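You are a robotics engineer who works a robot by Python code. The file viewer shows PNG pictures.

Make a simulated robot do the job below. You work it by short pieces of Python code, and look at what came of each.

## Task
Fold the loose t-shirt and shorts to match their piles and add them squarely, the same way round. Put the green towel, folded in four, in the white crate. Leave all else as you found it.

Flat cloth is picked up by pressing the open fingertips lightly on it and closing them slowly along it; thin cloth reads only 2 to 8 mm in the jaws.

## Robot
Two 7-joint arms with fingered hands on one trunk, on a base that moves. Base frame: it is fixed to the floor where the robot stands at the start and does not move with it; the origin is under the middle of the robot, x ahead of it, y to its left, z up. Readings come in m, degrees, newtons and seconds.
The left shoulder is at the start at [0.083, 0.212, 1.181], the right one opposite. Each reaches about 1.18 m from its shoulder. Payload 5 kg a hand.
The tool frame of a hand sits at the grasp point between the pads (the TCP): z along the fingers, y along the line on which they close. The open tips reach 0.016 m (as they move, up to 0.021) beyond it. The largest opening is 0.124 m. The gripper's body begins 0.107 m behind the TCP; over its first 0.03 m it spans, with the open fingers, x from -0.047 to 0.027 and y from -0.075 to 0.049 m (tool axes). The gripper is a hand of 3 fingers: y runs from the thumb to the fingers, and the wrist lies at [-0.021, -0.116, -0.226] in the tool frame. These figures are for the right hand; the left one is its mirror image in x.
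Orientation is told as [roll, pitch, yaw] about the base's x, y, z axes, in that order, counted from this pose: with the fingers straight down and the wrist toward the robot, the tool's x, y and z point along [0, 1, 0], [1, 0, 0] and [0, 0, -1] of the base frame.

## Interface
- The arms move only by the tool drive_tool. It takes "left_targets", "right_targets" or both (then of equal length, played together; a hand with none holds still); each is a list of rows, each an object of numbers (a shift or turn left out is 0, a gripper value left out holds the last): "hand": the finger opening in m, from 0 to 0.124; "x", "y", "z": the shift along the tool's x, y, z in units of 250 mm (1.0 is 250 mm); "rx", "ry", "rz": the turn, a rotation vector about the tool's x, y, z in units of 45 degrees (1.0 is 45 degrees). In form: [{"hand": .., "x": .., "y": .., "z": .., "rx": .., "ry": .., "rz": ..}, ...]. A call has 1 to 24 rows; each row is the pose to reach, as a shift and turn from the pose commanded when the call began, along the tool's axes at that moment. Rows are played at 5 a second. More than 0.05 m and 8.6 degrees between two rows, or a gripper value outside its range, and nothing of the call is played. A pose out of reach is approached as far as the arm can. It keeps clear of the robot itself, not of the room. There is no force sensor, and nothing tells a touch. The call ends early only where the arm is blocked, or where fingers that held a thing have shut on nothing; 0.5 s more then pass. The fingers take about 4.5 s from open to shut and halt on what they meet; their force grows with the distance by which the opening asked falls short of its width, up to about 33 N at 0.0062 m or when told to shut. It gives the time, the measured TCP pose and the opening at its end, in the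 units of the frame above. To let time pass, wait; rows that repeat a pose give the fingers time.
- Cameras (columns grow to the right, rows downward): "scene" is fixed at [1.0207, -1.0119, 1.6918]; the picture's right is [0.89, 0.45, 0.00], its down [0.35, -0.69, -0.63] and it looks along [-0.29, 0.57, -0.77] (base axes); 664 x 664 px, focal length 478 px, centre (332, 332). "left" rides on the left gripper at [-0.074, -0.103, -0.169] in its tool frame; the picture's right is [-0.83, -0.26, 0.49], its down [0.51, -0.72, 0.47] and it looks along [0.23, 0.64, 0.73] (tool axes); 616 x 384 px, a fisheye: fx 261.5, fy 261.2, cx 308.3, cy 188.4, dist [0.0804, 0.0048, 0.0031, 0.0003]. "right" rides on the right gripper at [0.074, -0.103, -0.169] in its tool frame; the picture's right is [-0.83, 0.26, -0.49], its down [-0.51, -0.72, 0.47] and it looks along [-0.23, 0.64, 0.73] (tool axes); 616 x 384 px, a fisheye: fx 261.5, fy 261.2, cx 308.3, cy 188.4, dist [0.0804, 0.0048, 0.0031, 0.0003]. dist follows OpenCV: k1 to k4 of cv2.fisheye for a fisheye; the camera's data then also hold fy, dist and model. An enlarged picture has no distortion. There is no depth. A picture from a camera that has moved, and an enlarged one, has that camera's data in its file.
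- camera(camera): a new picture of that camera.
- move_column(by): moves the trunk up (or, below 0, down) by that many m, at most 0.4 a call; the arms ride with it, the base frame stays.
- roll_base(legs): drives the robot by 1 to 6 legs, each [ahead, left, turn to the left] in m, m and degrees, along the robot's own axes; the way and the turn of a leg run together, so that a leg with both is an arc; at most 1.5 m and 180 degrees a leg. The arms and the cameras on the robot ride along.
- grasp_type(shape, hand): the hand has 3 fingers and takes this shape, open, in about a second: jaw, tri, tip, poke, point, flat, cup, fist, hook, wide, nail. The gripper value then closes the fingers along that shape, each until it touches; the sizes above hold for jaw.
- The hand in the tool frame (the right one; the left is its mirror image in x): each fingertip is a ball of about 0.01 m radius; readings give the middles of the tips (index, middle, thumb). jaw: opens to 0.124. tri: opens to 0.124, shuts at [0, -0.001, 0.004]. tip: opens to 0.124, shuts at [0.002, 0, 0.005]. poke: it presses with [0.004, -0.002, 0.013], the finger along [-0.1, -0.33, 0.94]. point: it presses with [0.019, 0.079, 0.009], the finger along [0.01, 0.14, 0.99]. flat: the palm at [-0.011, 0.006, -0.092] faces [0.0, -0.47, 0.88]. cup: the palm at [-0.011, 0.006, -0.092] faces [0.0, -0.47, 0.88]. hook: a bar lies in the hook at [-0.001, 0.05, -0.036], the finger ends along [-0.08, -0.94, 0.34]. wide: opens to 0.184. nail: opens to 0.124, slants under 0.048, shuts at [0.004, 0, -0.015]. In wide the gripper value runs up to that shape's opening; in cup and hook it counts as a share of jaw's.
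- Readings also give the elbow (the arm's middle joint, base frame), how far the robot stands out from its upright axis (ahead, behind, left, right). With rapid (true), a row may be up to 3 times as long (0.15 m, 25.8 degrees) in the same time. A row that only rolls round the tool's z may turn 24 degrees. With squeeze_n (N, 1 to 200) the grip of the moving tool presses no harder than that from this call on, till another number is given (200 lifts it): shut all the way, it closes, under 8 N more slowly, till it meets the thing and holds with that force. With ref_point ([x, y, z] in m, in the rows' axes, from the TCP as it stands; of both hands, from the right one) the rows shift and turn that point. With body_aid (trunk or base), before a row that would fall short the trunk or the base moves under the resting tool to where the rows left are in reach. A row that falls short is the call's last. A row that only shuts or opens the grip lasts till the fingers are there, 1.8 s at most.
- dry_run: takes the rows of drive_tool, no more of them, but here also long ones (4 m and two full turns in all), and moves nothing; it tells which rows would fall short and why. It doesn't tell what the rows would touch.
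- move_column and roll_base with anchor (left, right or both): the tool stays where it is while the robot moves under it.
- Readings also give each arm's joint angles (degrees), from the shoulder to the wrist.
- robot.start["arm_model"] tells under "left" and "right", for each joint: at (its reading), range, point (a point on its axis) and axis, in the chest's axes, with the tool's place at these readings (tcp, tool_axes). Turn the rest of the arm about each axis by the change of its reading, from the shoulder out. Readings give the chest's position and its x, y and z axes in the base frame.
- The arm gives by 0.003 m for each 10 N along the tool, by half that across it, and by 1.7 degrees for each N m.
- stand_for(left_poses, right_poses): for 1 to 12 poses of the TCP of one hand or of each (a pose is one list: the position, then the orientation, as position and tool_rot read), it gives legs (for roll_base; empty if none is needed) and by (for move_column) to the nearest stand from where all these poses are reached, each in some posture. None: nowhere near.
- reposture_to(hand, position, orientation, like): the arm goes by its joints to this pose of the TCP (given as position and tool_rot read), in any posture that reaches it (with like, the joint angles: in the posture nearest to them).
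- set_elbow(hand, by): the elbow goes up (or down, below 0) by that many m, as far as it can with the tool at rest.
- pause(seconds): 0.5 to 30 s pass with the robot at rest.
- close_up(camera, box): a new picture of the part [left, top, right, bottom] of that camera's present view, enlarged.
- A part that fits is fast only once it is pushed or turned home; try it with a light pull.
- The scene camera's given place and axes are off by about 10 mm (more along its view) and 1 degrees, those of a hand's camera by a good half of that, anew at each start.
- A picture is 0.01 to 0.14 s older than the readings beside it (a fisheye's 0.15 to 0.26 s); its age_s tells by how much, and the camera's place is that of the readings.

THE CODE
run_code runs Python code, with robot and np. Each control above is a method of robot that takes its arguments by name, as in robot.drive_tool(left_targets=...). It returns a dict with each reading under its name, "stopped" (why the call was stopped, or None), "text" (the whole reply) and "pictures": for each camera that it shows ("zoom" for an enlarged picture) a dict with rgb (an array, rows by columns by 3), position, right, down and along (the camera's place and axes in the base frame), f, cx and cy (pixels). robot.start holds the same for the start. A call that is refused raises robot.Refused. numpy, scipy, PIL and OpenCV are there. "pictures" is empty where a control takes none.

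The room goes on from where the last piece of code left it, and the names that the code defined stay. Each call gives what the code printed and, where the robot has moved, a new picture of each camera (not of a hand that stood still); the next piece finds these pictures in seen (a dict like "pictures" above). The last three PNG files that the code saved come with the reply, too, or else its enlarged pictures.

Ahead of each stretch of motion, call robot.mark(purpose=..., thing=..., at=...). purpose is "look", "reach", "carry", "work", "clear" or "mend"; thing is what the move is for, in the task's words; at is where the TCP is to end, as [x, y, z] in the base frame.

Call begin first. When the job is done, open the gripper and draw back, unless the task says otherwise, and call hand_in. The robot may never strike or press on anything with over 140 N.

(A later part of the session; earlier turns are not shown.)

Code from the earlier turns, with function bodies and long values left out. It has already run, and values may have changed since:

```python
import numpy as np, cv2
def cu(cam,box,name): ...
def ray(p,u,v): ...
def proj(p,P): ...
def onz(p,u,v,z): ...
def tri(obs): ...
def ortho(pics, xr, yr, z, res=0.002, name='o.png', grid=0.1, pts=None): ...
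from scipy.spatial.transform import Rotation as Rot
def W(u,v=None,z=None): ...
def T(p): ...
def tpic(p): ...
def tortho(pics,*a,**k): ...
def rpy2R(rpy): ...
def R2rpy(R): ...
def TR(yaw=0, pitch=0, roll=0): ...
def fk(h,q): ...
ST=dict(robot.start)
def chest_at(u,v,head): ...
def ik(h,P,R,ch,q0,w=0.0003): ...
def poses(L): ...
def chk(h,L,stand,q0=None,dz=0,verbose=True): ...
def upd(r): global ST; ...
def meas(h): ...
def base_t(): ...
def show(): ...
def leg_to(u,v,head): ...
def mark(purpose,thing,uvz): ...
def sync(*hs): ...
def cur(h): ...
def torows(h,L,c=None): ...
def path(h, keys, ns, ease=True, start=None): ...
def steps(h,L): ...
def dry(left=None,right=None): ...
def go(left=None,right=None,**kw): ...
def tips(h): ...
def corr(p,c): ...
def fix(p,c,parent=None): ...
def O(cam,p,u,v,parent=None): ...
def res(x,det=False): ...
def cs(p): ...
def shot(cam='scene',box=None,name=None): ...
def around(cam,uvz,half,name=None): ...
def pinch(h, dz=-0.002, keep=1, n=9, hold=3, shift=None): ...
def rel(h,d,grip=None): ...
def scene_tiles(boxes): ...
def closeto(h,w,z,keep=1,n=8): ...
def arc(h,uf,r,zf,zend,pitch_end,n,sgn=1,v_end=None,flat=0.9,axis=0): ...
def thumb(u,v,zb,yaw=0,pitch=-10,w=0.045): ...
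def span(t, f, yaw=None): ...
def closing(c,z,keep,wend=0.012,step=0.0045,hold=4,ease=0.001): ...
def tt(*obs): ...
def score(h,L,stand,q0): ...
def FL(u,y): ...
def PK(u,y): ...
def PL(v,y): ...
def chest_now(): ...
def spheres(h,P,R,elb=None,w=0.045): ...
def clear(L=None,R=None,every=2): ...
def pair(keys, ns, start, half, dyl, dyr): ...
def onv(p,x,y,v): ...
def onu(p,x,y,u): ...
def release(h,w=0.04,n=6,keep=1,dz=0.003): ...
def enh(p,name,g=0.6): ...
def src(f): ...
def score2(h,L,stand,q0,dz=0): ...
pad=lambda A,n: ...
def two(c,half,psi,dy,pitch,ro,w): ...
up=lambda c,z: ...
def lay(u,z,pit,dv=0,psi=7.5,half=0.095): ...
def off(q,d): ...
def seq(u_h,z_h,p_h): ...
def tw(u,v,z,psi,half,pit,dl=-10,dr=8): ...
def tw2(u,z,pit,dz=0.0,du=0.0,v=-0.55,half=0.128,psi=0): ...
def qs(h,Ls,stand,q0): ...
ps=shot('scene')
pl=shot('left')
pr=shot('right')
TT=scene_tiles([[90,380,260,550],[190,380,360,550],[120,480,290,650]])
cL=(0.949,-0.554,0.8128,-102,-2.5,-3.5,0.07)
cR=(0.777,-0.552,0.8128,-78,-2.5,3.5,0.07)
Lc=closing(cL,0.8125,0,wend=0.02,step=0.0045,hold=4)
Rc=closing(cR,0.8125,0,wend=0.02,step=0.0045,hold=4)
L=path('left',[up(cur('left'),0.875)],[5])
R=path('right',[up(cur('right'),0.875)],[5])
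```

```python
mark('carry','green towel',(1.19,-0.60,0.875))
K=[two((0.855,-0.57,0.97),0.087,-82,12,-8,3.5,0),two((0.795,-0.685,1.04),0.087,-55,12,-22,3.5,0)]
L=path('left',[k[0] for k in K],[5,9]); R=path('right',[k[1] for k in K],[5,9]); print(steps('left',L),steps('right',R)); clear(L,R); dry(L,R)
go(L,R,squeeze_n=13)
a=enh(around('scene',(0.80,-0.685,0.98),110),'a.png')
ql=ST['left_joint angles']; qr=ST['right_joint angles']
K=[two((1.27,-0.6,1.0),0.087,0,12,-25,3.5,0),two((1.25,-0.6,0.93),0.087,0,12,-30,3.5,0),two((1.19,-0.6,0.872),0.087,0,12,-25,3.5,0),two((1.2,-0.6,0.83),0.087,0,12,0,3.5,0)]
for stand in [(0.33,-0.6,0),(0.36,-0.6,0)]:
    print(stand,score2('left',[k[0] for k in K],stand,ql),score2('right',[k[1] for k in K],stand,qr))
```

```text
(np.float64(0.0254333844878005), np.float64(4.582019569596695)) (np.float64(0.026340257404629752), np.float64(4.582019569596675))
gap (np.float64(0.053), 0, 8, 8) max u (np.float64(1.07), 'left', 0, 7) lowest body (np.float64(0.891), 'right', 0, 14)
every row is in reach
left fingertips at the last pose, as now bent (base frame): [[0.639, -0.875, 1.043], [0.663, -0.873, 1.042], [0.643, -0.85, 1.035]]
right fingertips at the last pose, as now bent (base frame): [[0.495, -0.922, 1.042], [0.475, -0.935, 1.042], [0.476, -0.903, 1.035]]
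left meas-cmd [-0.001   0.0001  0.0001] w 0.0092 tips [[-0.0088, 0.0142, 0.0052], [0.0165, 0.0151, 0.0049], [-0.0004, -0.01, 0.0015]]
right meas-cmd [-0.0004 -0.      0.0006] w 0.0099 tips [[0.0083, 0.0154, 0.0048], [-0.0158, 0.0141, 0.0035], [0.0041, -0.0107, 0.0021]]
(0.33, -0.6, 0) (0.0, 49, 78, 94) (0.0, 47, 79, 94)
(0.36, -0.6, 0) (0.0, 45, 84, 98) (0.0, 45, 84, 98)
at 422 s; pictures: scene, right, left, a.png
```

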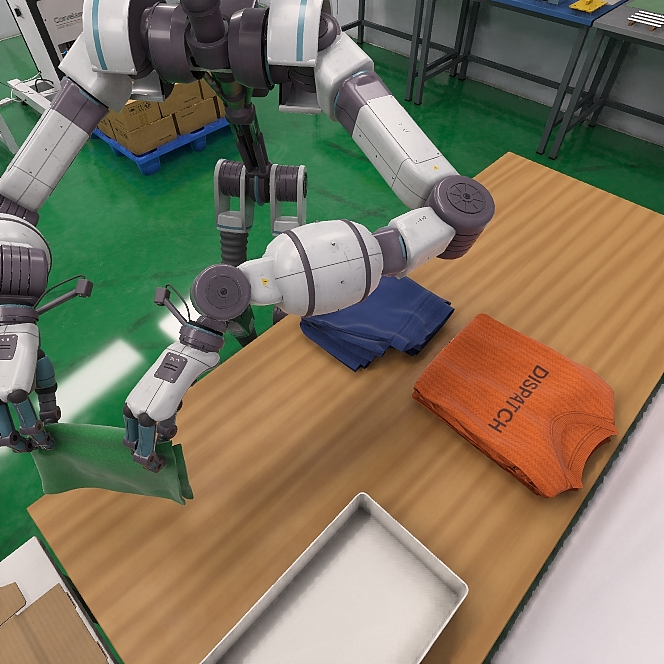

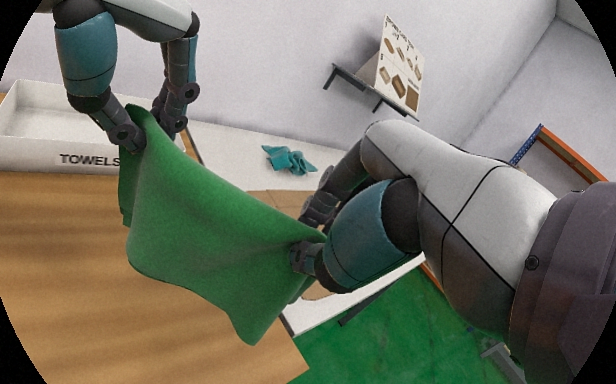

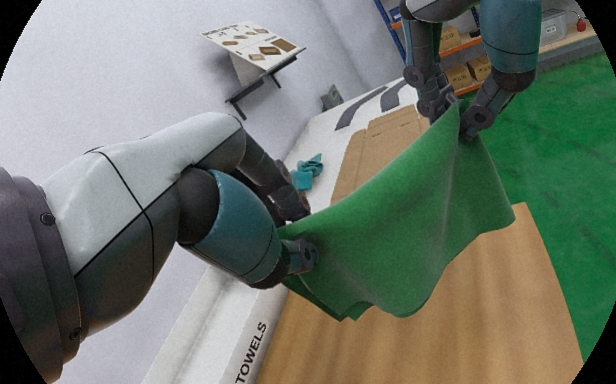

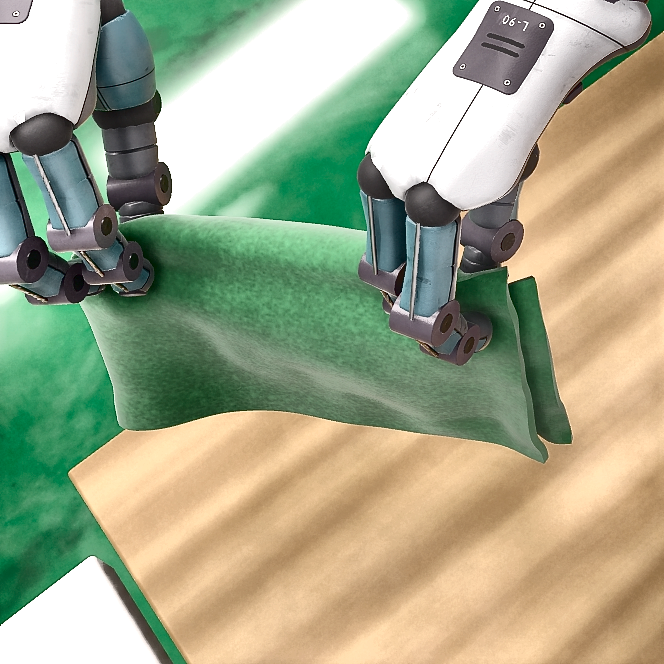

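```python
pl=shot('left'); pr=shot('right')
c0=(cur('left')[:3]+cur('right')[:3])/2; Rz=Rot.from_euler('z',55,degrees=True).as_matrix()
for n,o in (('near right',((pl,515,222),(pr,252,345))),('bulge',((pl,405,317),(pr,135,272))),('left',((pl,340,320),(pr,125,225),(a,572,440)))):
    X,e=tt(*o); print(n,(Rz@(X-c0)).round(3),e)
upd(robot.roll_base(legs=[leg_to(0.34,-0.60,0)])); sync(); show()
a=enh(around('scene',(1.19,-0.6,0.95),130),'a.png')
pl=shot('left'); pr=shot('right')
b=enh(shot('left',[216,84,616,384]),'b.png'); c=enh(shot('right',[0,84,400,384]),'c.png')
```

```text
near right [-0.033 -0.103 -0.117] [0.0007, 0.0007]
bulge [-0.023  0.048 -0.152] [0.0033, 0.0033]
left [ 0.016  0.113 -0.149] [0.0077, 0.0081, 0.0069]
left uvz [ 1.1852 -0.4971  1.0403] yaw,pitch,roll [-11.5 -22.3  -3.4] w 0.0084 q [ 86  44 -71 104  29 -54  58] elb [ 0.73 -0.08  1.17]
right uvz [ 1.1869 -0.6707  1.0407] yaw,pitch,roll [ 12.4 -22.2   3.8] w 0.0097 q [ 68  32 -45 103  25 -63  40] elb [ 0.72 -1.05  1.05]
base [ 0.3383 -0.6039  0.5   ] chest [ 0.3723 -0.6018  1.3164] t 429.1
at 430 s; pictures: scene, right, left, a.png, b.png, c.png
```

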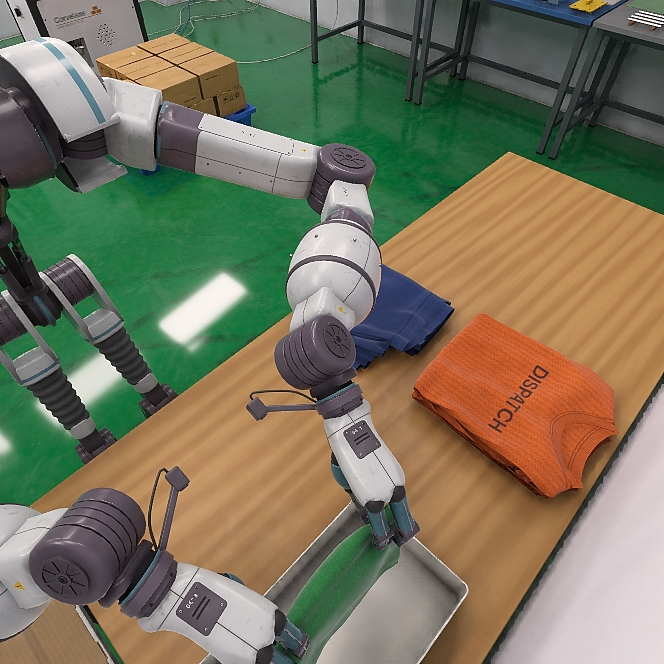

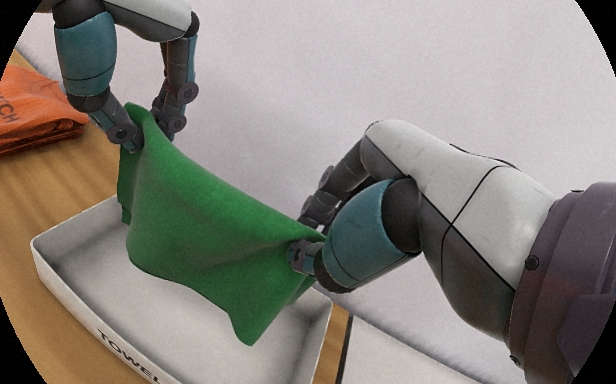

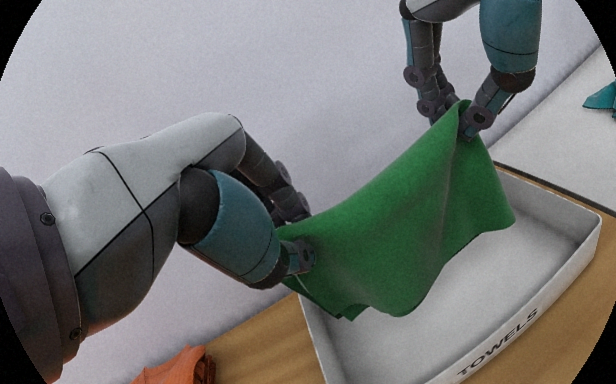

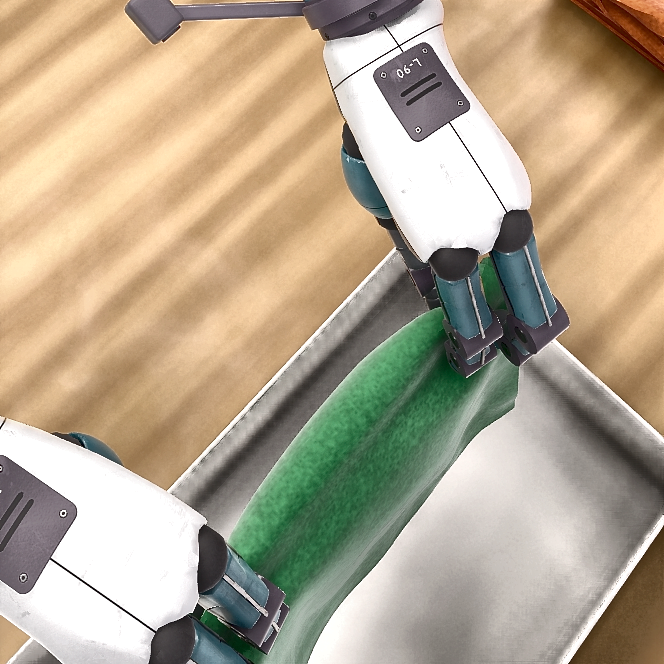

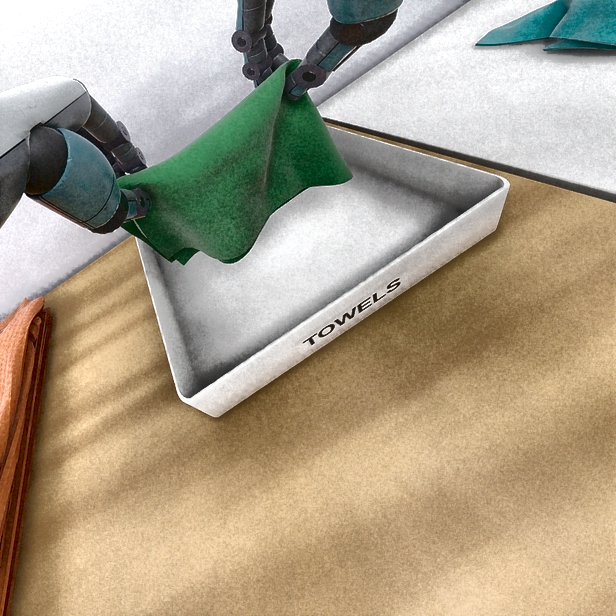

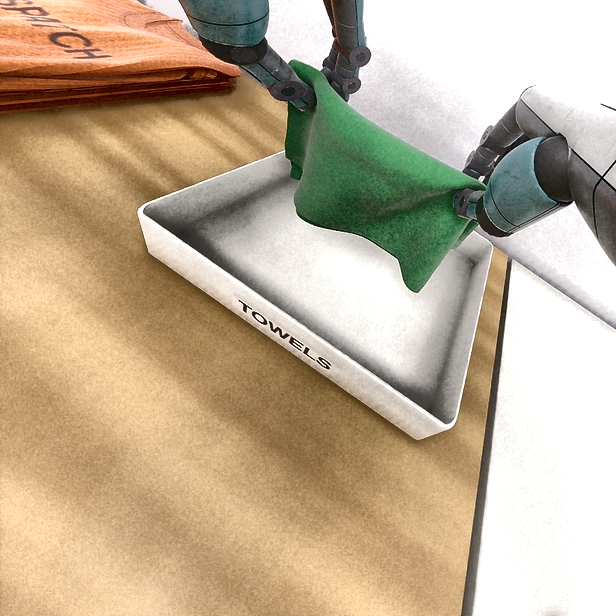

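```python
print('rim NL',tt((b,183,398),(c,140,210)),'rim NR',tt((b,505,180),(c,455,422)),'base NL',tt((b,215,417),(c,150,252)))
print('rim FR',T(onz(c,492,245,0.875)).round(3))
a=enh(around('right',(1.19,-0.48,0.97),70),'a.png'); b2=enh(around('left',(1.19,-0.66,0.98),80),'b.png'); c2=enh(around('left',(1.19,-0.50,0.92),60),'c.png')
```

```text
rim NL (array([ 1.1017, -0.421 ,  0.8707]), [0.0005, 0.0005]) rim NR (array([ 1.1039, -0.7791,  0.8791]), [0.001, 0.001]) base NL (array([ 1.1002, -0.4219,  0.7965]), [0.0005, 0.0005])
rim FR [ 1.323 -0.778  0.875]
at 430 s; pictures: a.png, b.png, c.png
```

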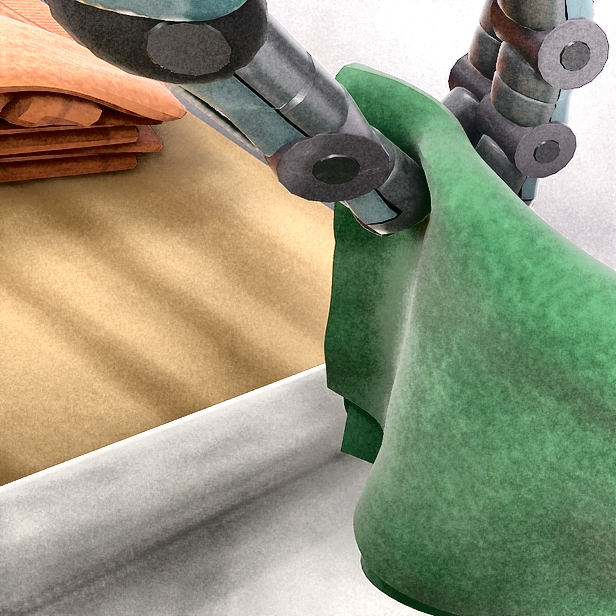

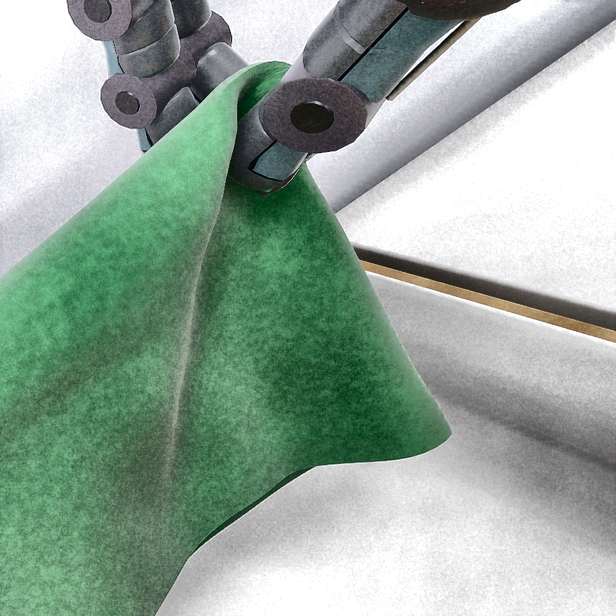

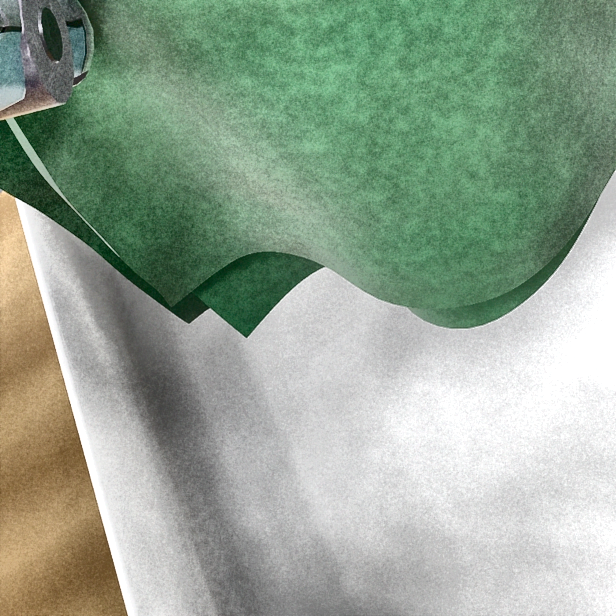

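```python
def cr(u,z,pit,dz=0,v=-0.603):
    l,r_=two((u,v,z),0.087,0,12,pit,3.5,0); r_=np.array(r_); r_[2]-=dz; return np.array(l),r_
K=[cr(1.238,1.0,-34,0.015),cr(1.27,0.963,-40,0.025),cr(1.245,0.942,-40,0.027),cr(1.165,0.922,-38,0.022)]
ns=[5,4,3,6]
L=path('left',[k[0] for k in K],ns); R=path('right',[k[1] for k in K],ns); print(steps('left',L),steps('right',R)); clear(L,R); dry(L,R)
go(L,R)
a=enh(around('scene',(1.21,-0.58,0.85),130),'a.png')
b=enh(around('left',(1.2,-0.66,0.85),110),'b.png'); c=enh(around('right',(1.2,-0.53,0.85),110),'c.png')
```

```text
(np.float64(0.018348595694508214), np.float64(3.0498030002873393)) (np.float64(0.020472876881530933), np.float64(3.0756387087358825))
gap (np.float64(0.073), 0, 8, 8) max u (np.float64(1.319), 'right', 8, 2) lowest body (np.float64(0.867), 'right', 17, 14)
every row is in reach
left fingertips at the last pose, as now bent (base frame): [[0.975, -0.845, 0.927], [0.988, -0.825, 0.927], [0.961, -0.826, 0.914]]
right fingertips at the last pose, as now bent (base frame): [[0.931, -0.991, 0.906], [0.928, -1.015, 0.904], [0.909, -0.992, 0.892]]
left meas-cmd [ 0.0006 -0.001   0.0001] w 0.0086 tips [[-0.0083, 0.0143, 0.0051], [0.0165, 0.0151, 0.0049], [0.0017, -0.0102, 0.0019]]
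right meas-cmd [ 0.     -0.0006  0.0003] w 0.0099 tips [[0.0073, 0.0165, 0.0055], [-0.0158, 0.0131, 0.0035], [0.0056, -0.0094, 0.002]]
at 434 s; pictures: scene, right, left, a.png, b.png, c.png
```

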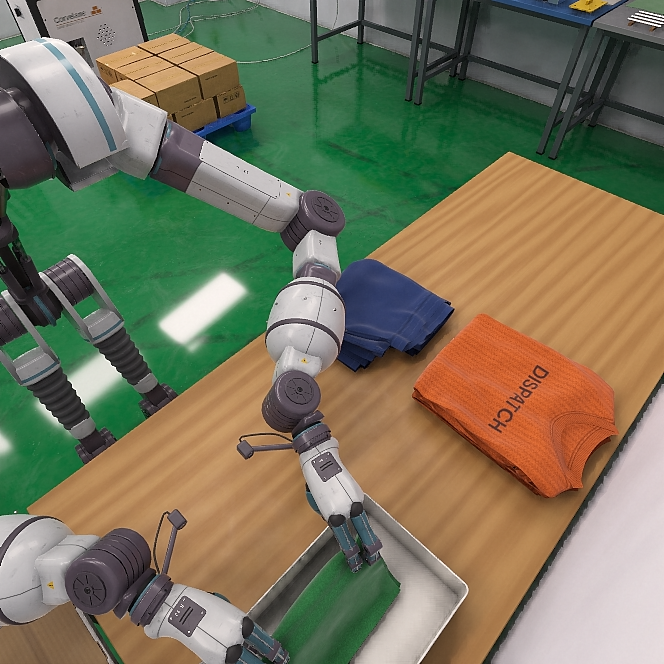

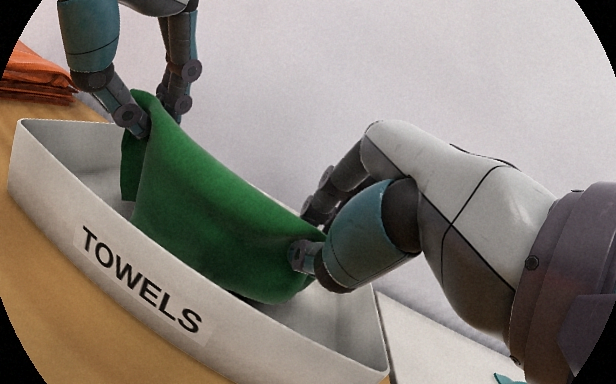

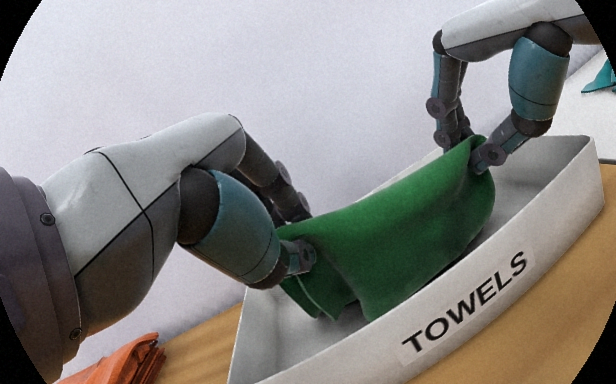

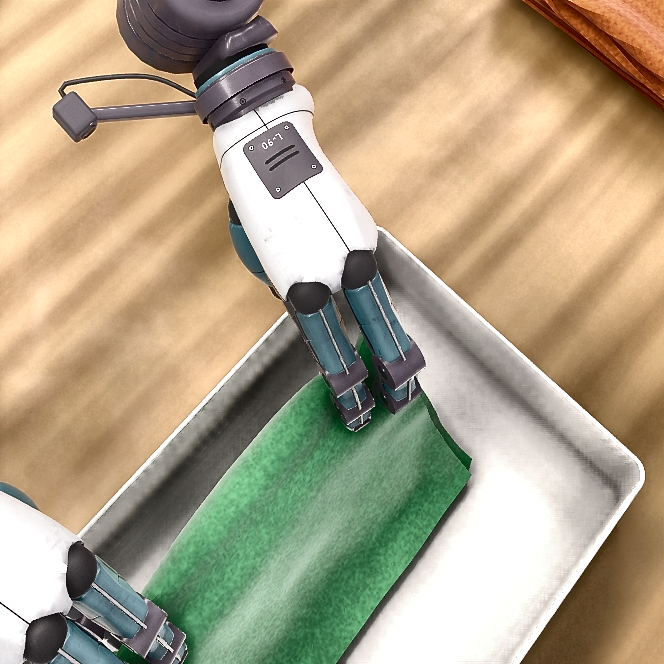

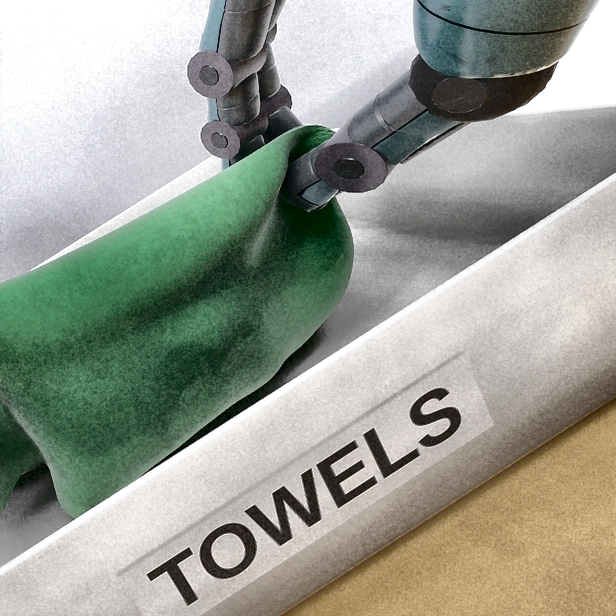

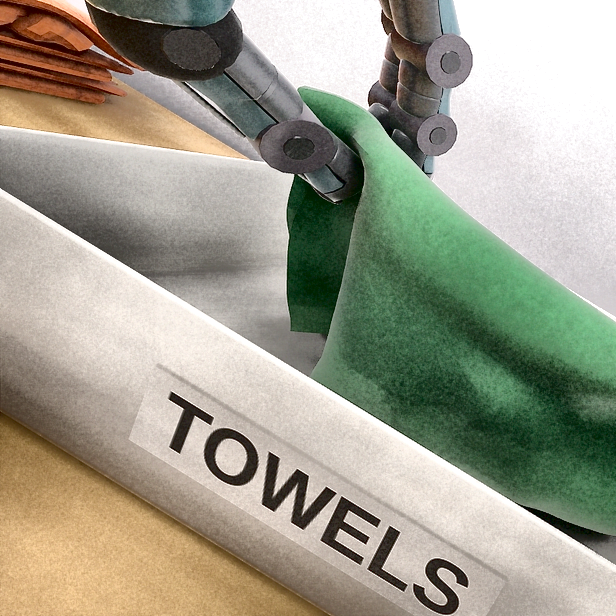

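```python
b=enh(shot('left',[270,230,410,370]),'b.png'); c=enh(shot('right',[105,150,205,250]),'c.png')
pl=shot('left'); pr=shot('right')
for z in (0.805,0.815): print(z,T(onz(pl,368,322,z)).round(3),T(onz(pl,335,320,z)).round(3),T(onz(pl,315,318,z)).round(3),T(onz(pr,122,200,z)).round(3),T(onz(pr,134,218,z)).round(3),T(onz(a,470,480,z)).round(3),T(onz(a,340,660,z)).round(3))
```

```text
0.805 [ 1.178 -0.527  0.805] [ 1.209 -0.495  0.805] [ 1.231 -0.471  0.805] [ 1.207 -0.483  0.805] [ 1.194 -0.516  0.805] [ 1.241 -0.477  0.805] [ 1.244 -0.609  0.805]
0.815 [ 1.167 -0.528  0.815] [ 1.196 -0.497  0.815] [ 1.217 -0.475  0.815] [ 1.193 -0.493  0.815] [ 1.181 -0.525  0.815] [ 1.241 -0.479  0.815] [ 1.245 -0.61   0.815]
at 434 s; pictures: b.png, c.png
```

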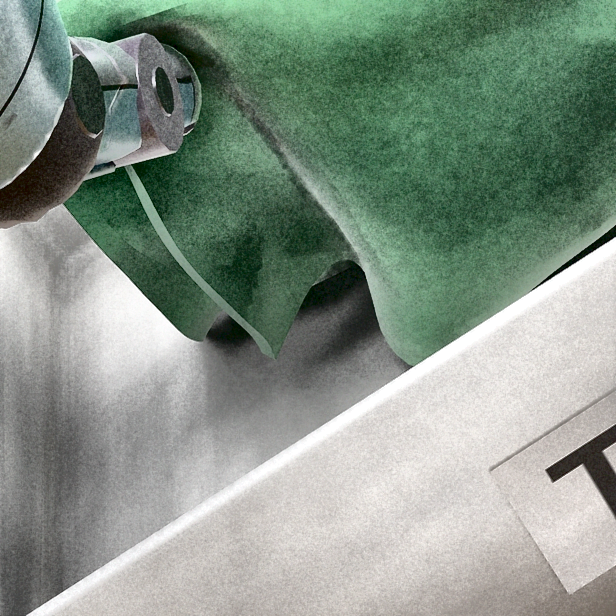

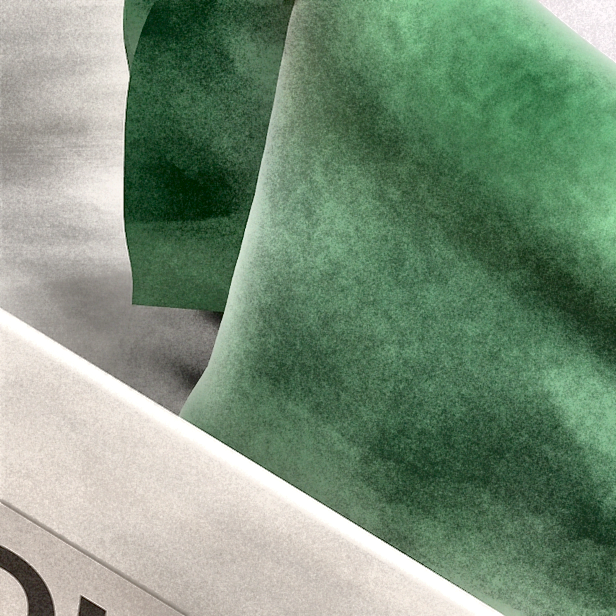

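```python
mark('mend','green towel',(1.17,-0.603,0.89))
def cr(u,z,pit,dz=0,v=-0.603,half=0.0895,dy=6,ro=4):
    l,r_=two((u,v,z),half,0,dy,pit,ro,0); r_=np.array(r_); r_[2]-=dz; return np.array(l),r_
K=[cr(1.21,0.962,-41,0.014,half=0.088,dy=9),cr(1.268,0.966,-43,0.012)]
ns=[4,4]
L=path('left',[k[0] for k in K],ns); R=path('right',[k[1] for k in K],ns); print(steps('left',L),steps('right',R)); clear(L,R)
go(L,R)
a=enh(around('scene',(1.25,-0.56,0.87),110),'a.png')
b=enh(shot('left',[250,90,570,384]),'b.png'); c=enh(shot('right',[60,80,380,384]),'c.png')
pl=shot('left'); pr=shot('right')
```

```text
(np.float64(0.020036638343449948), np.float64(1.3303814085707266)) (np.float64(0.021961198525145293), np.float64(1.3303814085707215))
gap (np.float64(0.053), 7, 8, 8) max u (np.float64(1.314), 'right', 7, 2) lowest body (np.float64(0.869), 'right', 0, 14)
left meas-cmd [ 0.0002 -0.0023  0.0001] w 0.0086 tips [[-0.0083, 0.0143, 0.0051], [0.016, 0.016, 0.0058], [0.0017, -0.0102, 0.0019]]
right meas-cmd [0.0005 0.0007 0.0001] w 0.0086 tips [[0.0086, 0.0164, 0.0057], [-0.0153, 0.0132, 0.0043], [0.0056, -0.0094, 0.002]]
at 437 s; pictures: scene, right, left, a.png, b.png, c.png
```

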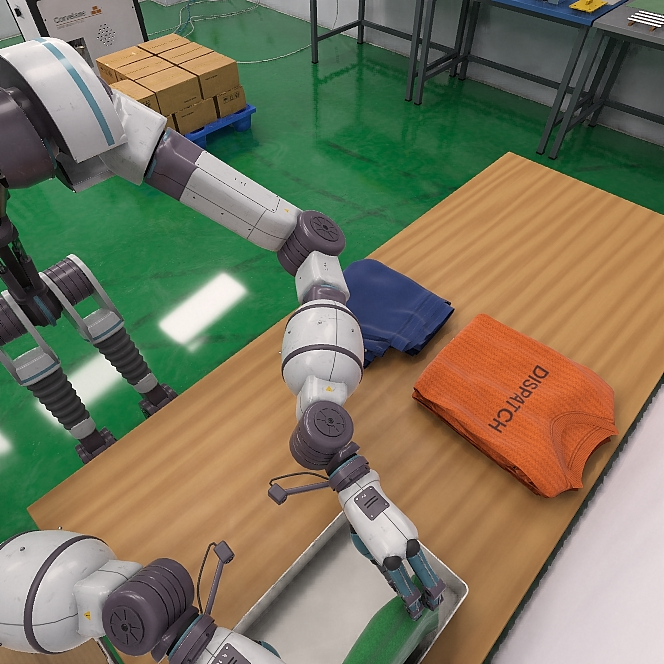

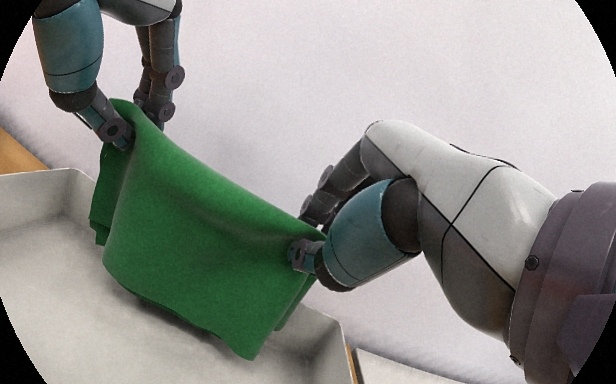

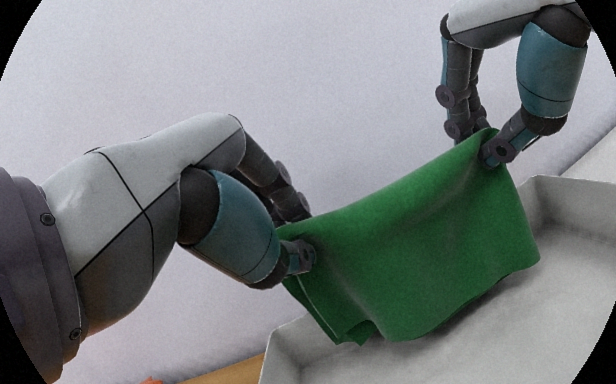

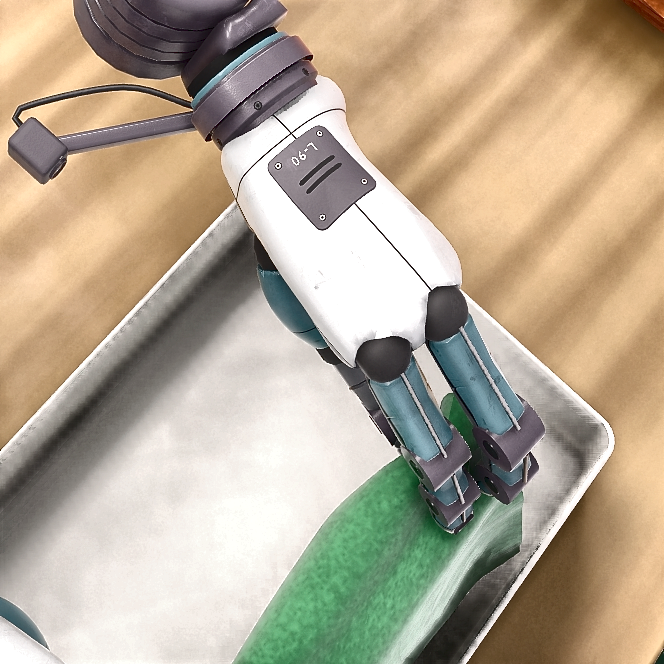

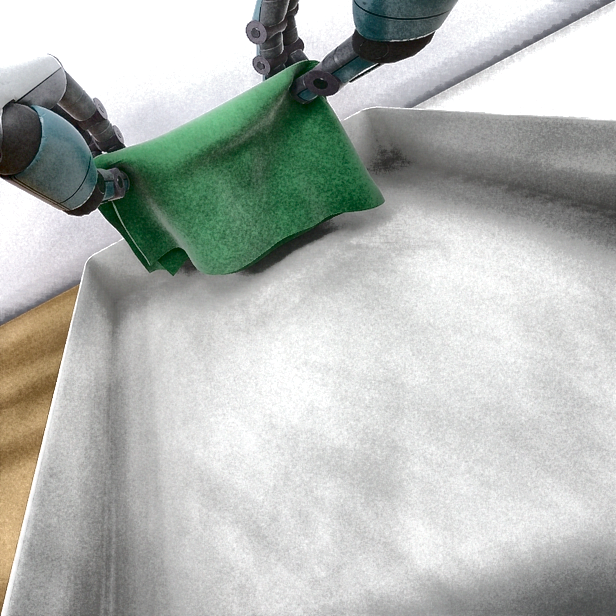

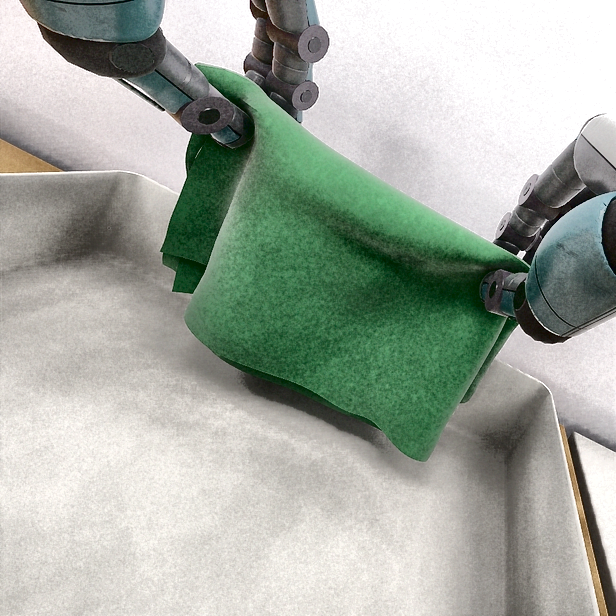

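```python
print('near right',tt((b,384,202),(c,427,460)),'left outer',tt((b,150,272),(c,161,250)),'left inner',tt((b,172,275),(c,173,291)))
K=[cr(1.252,0.935,-43,0.012,half=0.089),cr(1.21,0.908,-38,0.008,half=0.089),cr(1.145,0.902,-36,0.002,half=0.089)]
ns=[3,3,5]
L=path('left',[k[0] for k in K],ns); R=path('right',[k[1] for k in K],ns); print(steps('left',L),steps('right',R)); clear(L,R)
go(L,R)
a=enh(around('scene',(1.2,-0.56,0.85),110),'a.png')
b=enh(shot('left',[250,90,570,384]),'b.png'); c=enh(shot('right',[60,80,380,384]),'c.png')
```

```text
near right (array([ 1.2593, -0.7061,  0.8294]), [0.0002, 0.0002]) left outer (array([ 1.2767, -0.4924,  0.858 ]), [0.0027, 0.0027]) left inner (array([ 1.2815, -0.508 ,  0.8365]), [0.0004, 0.0004])
(np.float64(0.018643669997428662), np.float64(2.2563214772846543)) (np.float64(0.017983480647886855), np.float64(2.256321477284656))
gap (np.float64(0.049), 10, 8, 8) max u (np.float64(1.311), 'right', 0, 2) lowest body (np.float64(0.85), 'right', 10, 14)
left meas-cmd [ 0.001  -0.0011  0.    ] w 0.0084 tips [[-0.0074, 0.0139, 0.0051], [0.016, 0.0151, 0.0045], [0.0025, -0.0112, 0.0022]]
right meas-cmd [ 0.0006  0.0003 -0.0002] w 0.0084 tips [[0.0086, 0.0164, 0.0057], [-0.0145, 0.0129, 0.0043], [0.0056, -0.0094, 0.002]]
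at 440 s; pictures: scene, right, left, a.png, b.png, c.png
```

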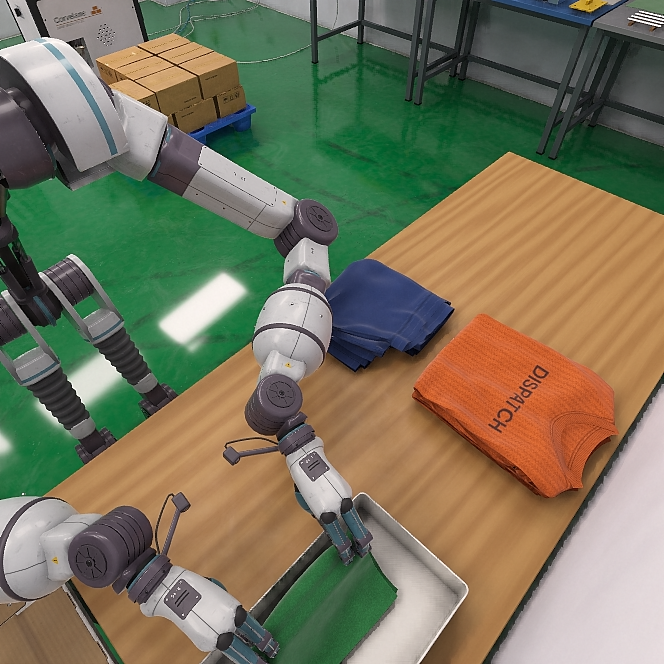

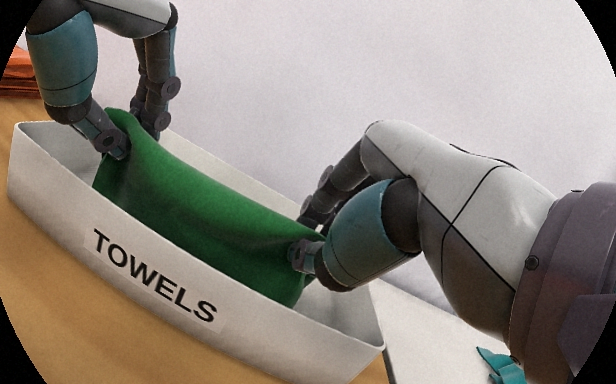

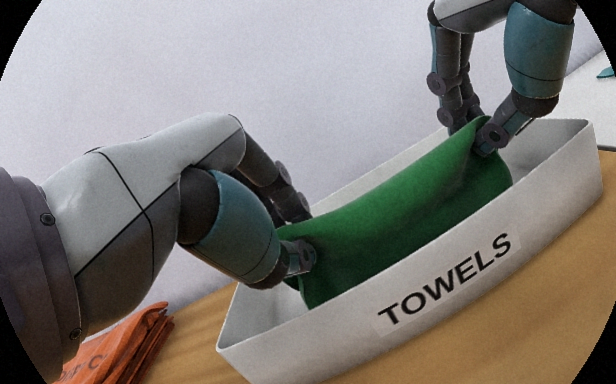

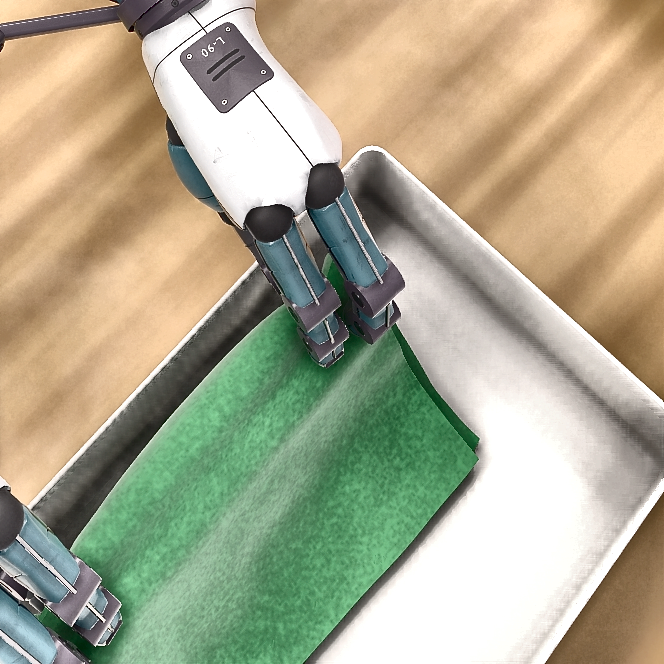

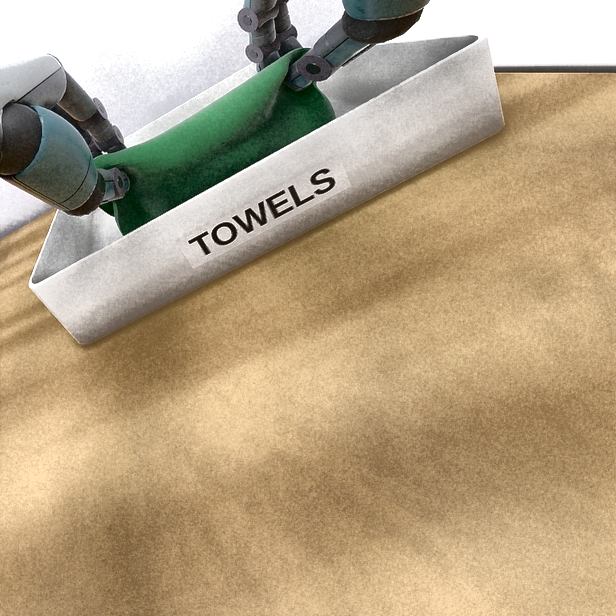

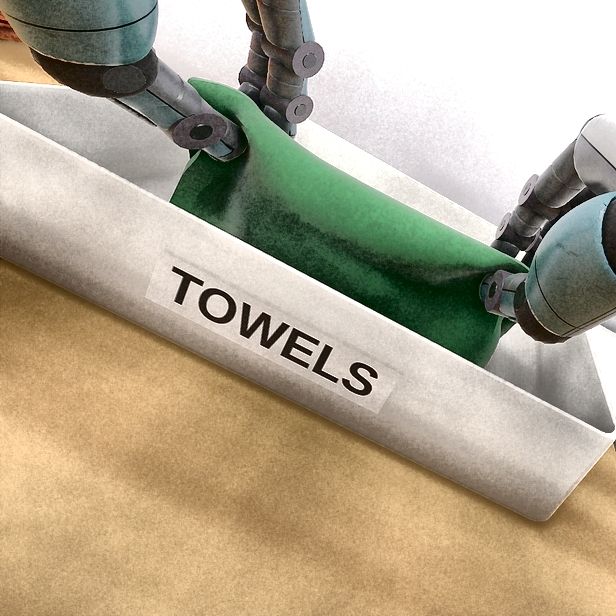

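```python
print('far edge',T(onz(a,478,460,0.818)).round(3),T(onz(a,305,660,0.818)).round(3))
mark('carry','green towel',(1.18,-0.603,0.86))
K=[cr(1.158,0.885,-22,0.0,half=0.0885,dy=9),cr(1.178,0.862,-10,0.0,half=0.088,dy=11)]
ns=[4,4]
L=path('left',[k[0] for k in K],ns); R=path('right',[k[1] for k in K],ns); print(steps('left',L),steps('right',R)); clear(L,R)
def rimgap(L,h):
    best=9
    for q in L:
        for c_,r_ in spheres(h,W(*q[:3]),TR(*q[3:6]),None,max(q[6],0.01)):
            p=T(c_); best=min(best,np.hypot(p[0]-1.103,max(p[2]-0.878,0))-r_-0.003)
    return round(best,3)
print(rimgap(L,'left'),rimgap(R,'right'))
go(L,R)
a=enh(around('scene',(1.2,-0.56,0.85),110),'a.png')
b=enh(shot('left',[250,64,570,384]),'b.png'); c=enh(shot('right',[60,64,380,384]),'c.png')
```

```text
far edge [ 1.242 -0.488  0.818] [ 1.235 -0.62   0.818]
(np.float64(0.010086606012739117), np.float64(4.716399651747378)) (np.float64(0.010103007125466168), np.float64(4.716399651747368))
gap (np.float64(0.051), 0, 8, 8) max u (np.float64(1.252), 'right', 7, 2) lowest body (np.float64(0.854), 'right', 0, 14)
0.013 0.013
left meas-cmd [-0.     -0.0013  0.0005] w 0.0082 tips [[-0.0074, 0.0139, 0.0051], [0.0155, 0.0157, 0.0038], [0.0003, -0.0125, 0.0031]]
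right meas-cmd [ 0.0007 -0.0003 -0.0002] w 0.0078 tips [[0.0086, 0.0148, 0.0053], [-0.0151, 0.0123, 0.0035], [0.004, -0.0098, 0.003]]
at 442 s; pictures: scene, right, left, a.png, b.png, c.png
```

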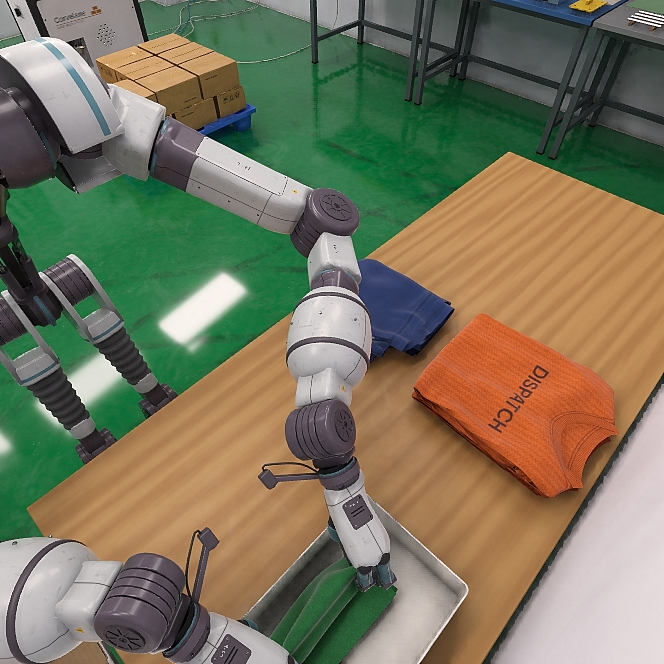

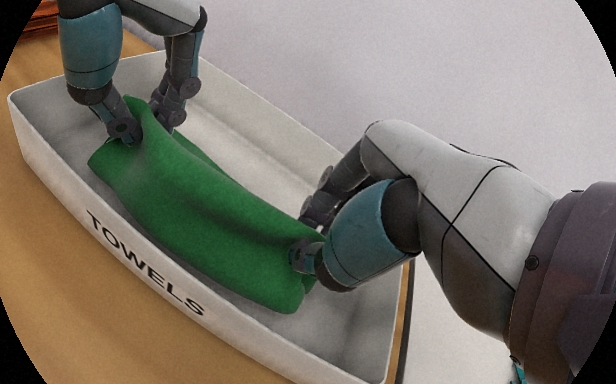

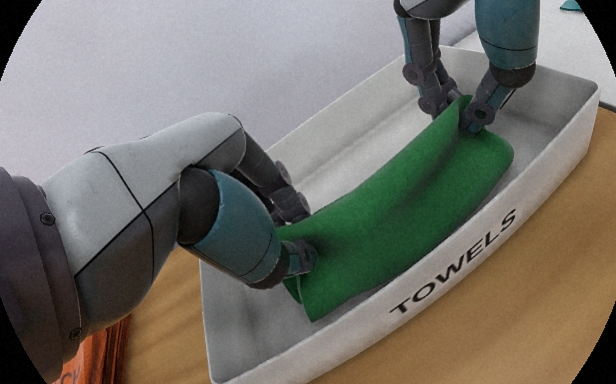

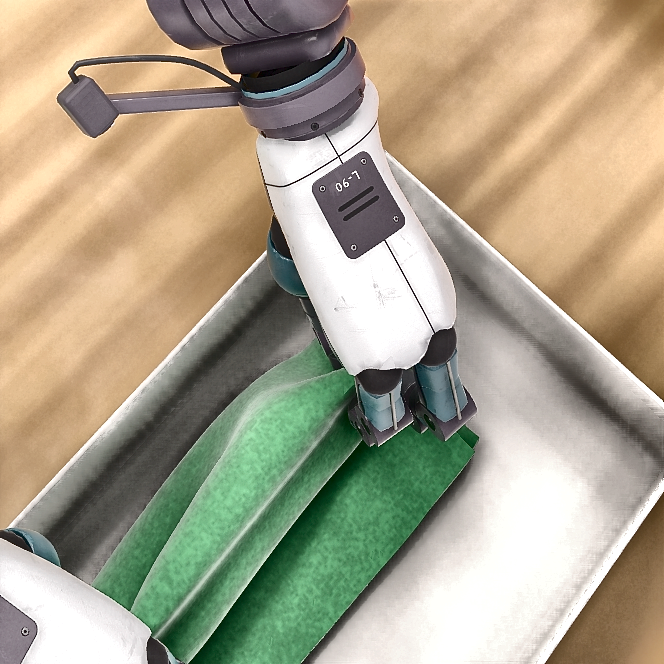

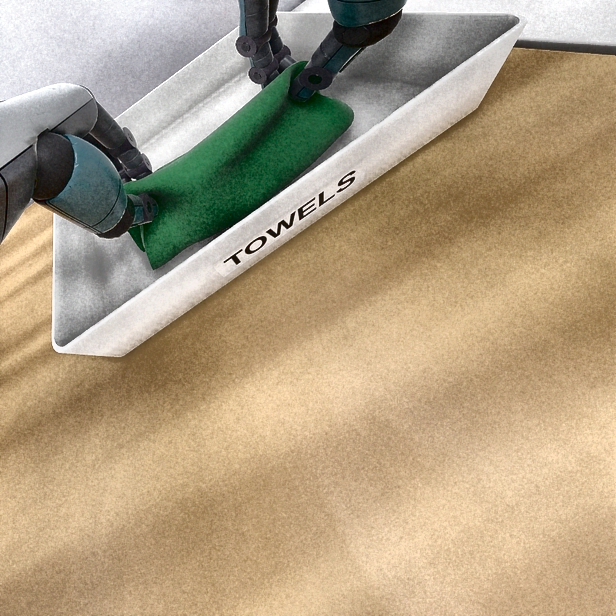

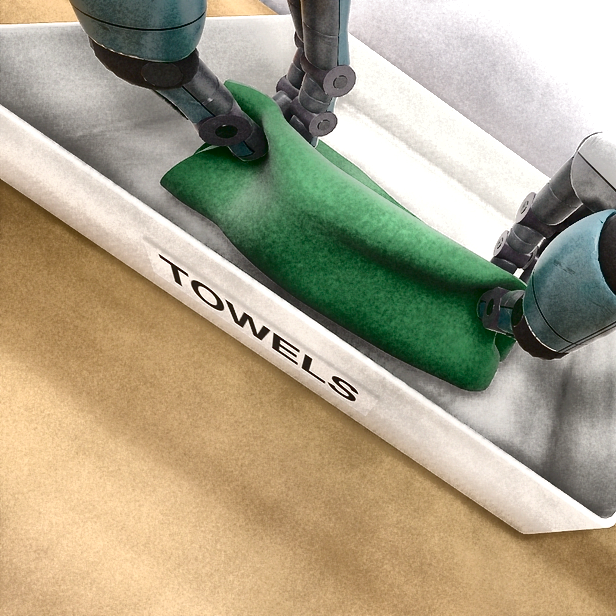

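```python
b=enh(shot('left',[270,250,360,340]),'b.png'); c=enh(shot('right',[70,110,160,200]),'c.png'); a=enh(shot('right',[255,245,345,335]),'a.png')
```

```text
at 442 s; pictures: b.png, c.png, a.png
```

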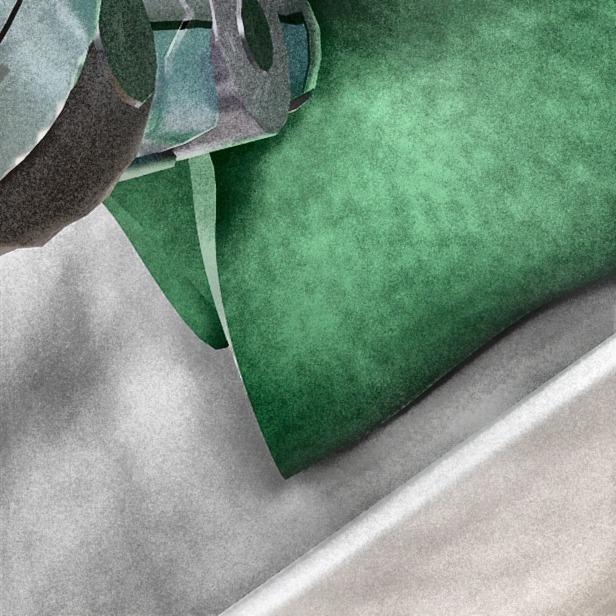

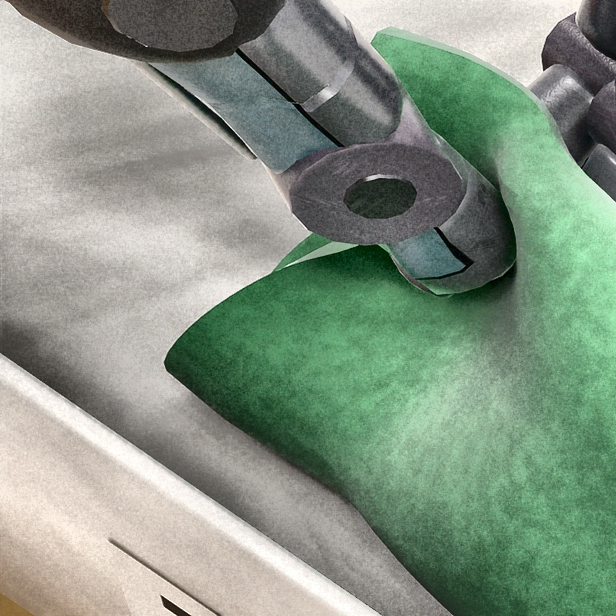

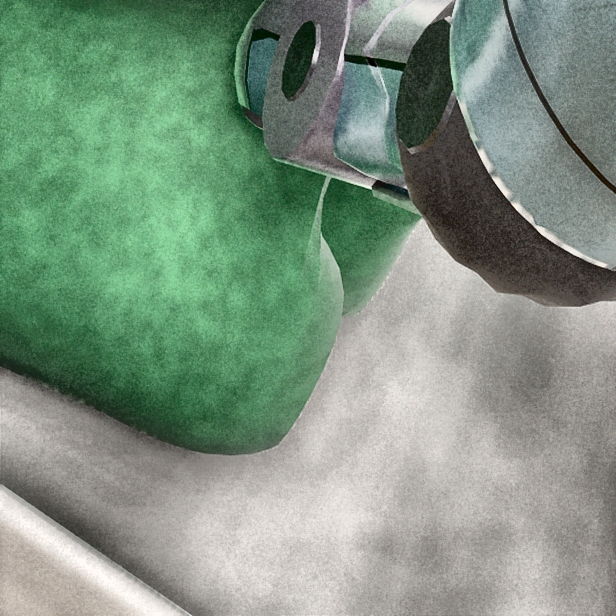

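```python
mark('work','green towel',(1.226,-0.603,0.836))
K=[cr(1.181,0.835,-3,0.0,half=0.088,dy=11)]
L=path('left',[k[0] for k in K],[4]); R=path('right',[k[1] for k in K],[4]); print(rimgap(L,'left'),rimgap(R,'right')); clear(L,R)
go(L,R)
a=enh(around('scene',(1.2,-0.56,0.85),110),'a.png')
c=enh(shot('right',[60,64,380,384]),'c.png')
```

```text
0.003 0.003
gap (np.float64(0.053), 3, 8, 8) max u (np.float64(1.26), 'right', 3, 2) lowest body (np.float64(0.872), 'left', 3, 4)
left meas-cmd [ 0.0003 -0.0012  0.0035] w 0.0084 tips [[-0.0094, 0.0128, 0.0056], [0.0163, 0.0143, 0.0037], [0.0003, -0.0125, 0.0031]]
right meas-cmd [0.0005 0.0003 0.0051] w 0.008 tips [[0.0086, 0.0148, 0.0053], [-0.0148, 0.0139, 0.0042], [0.004, -0.0098, 0.003]]
at 443 s; pictures: scene, right, left, a.png, c.png
```

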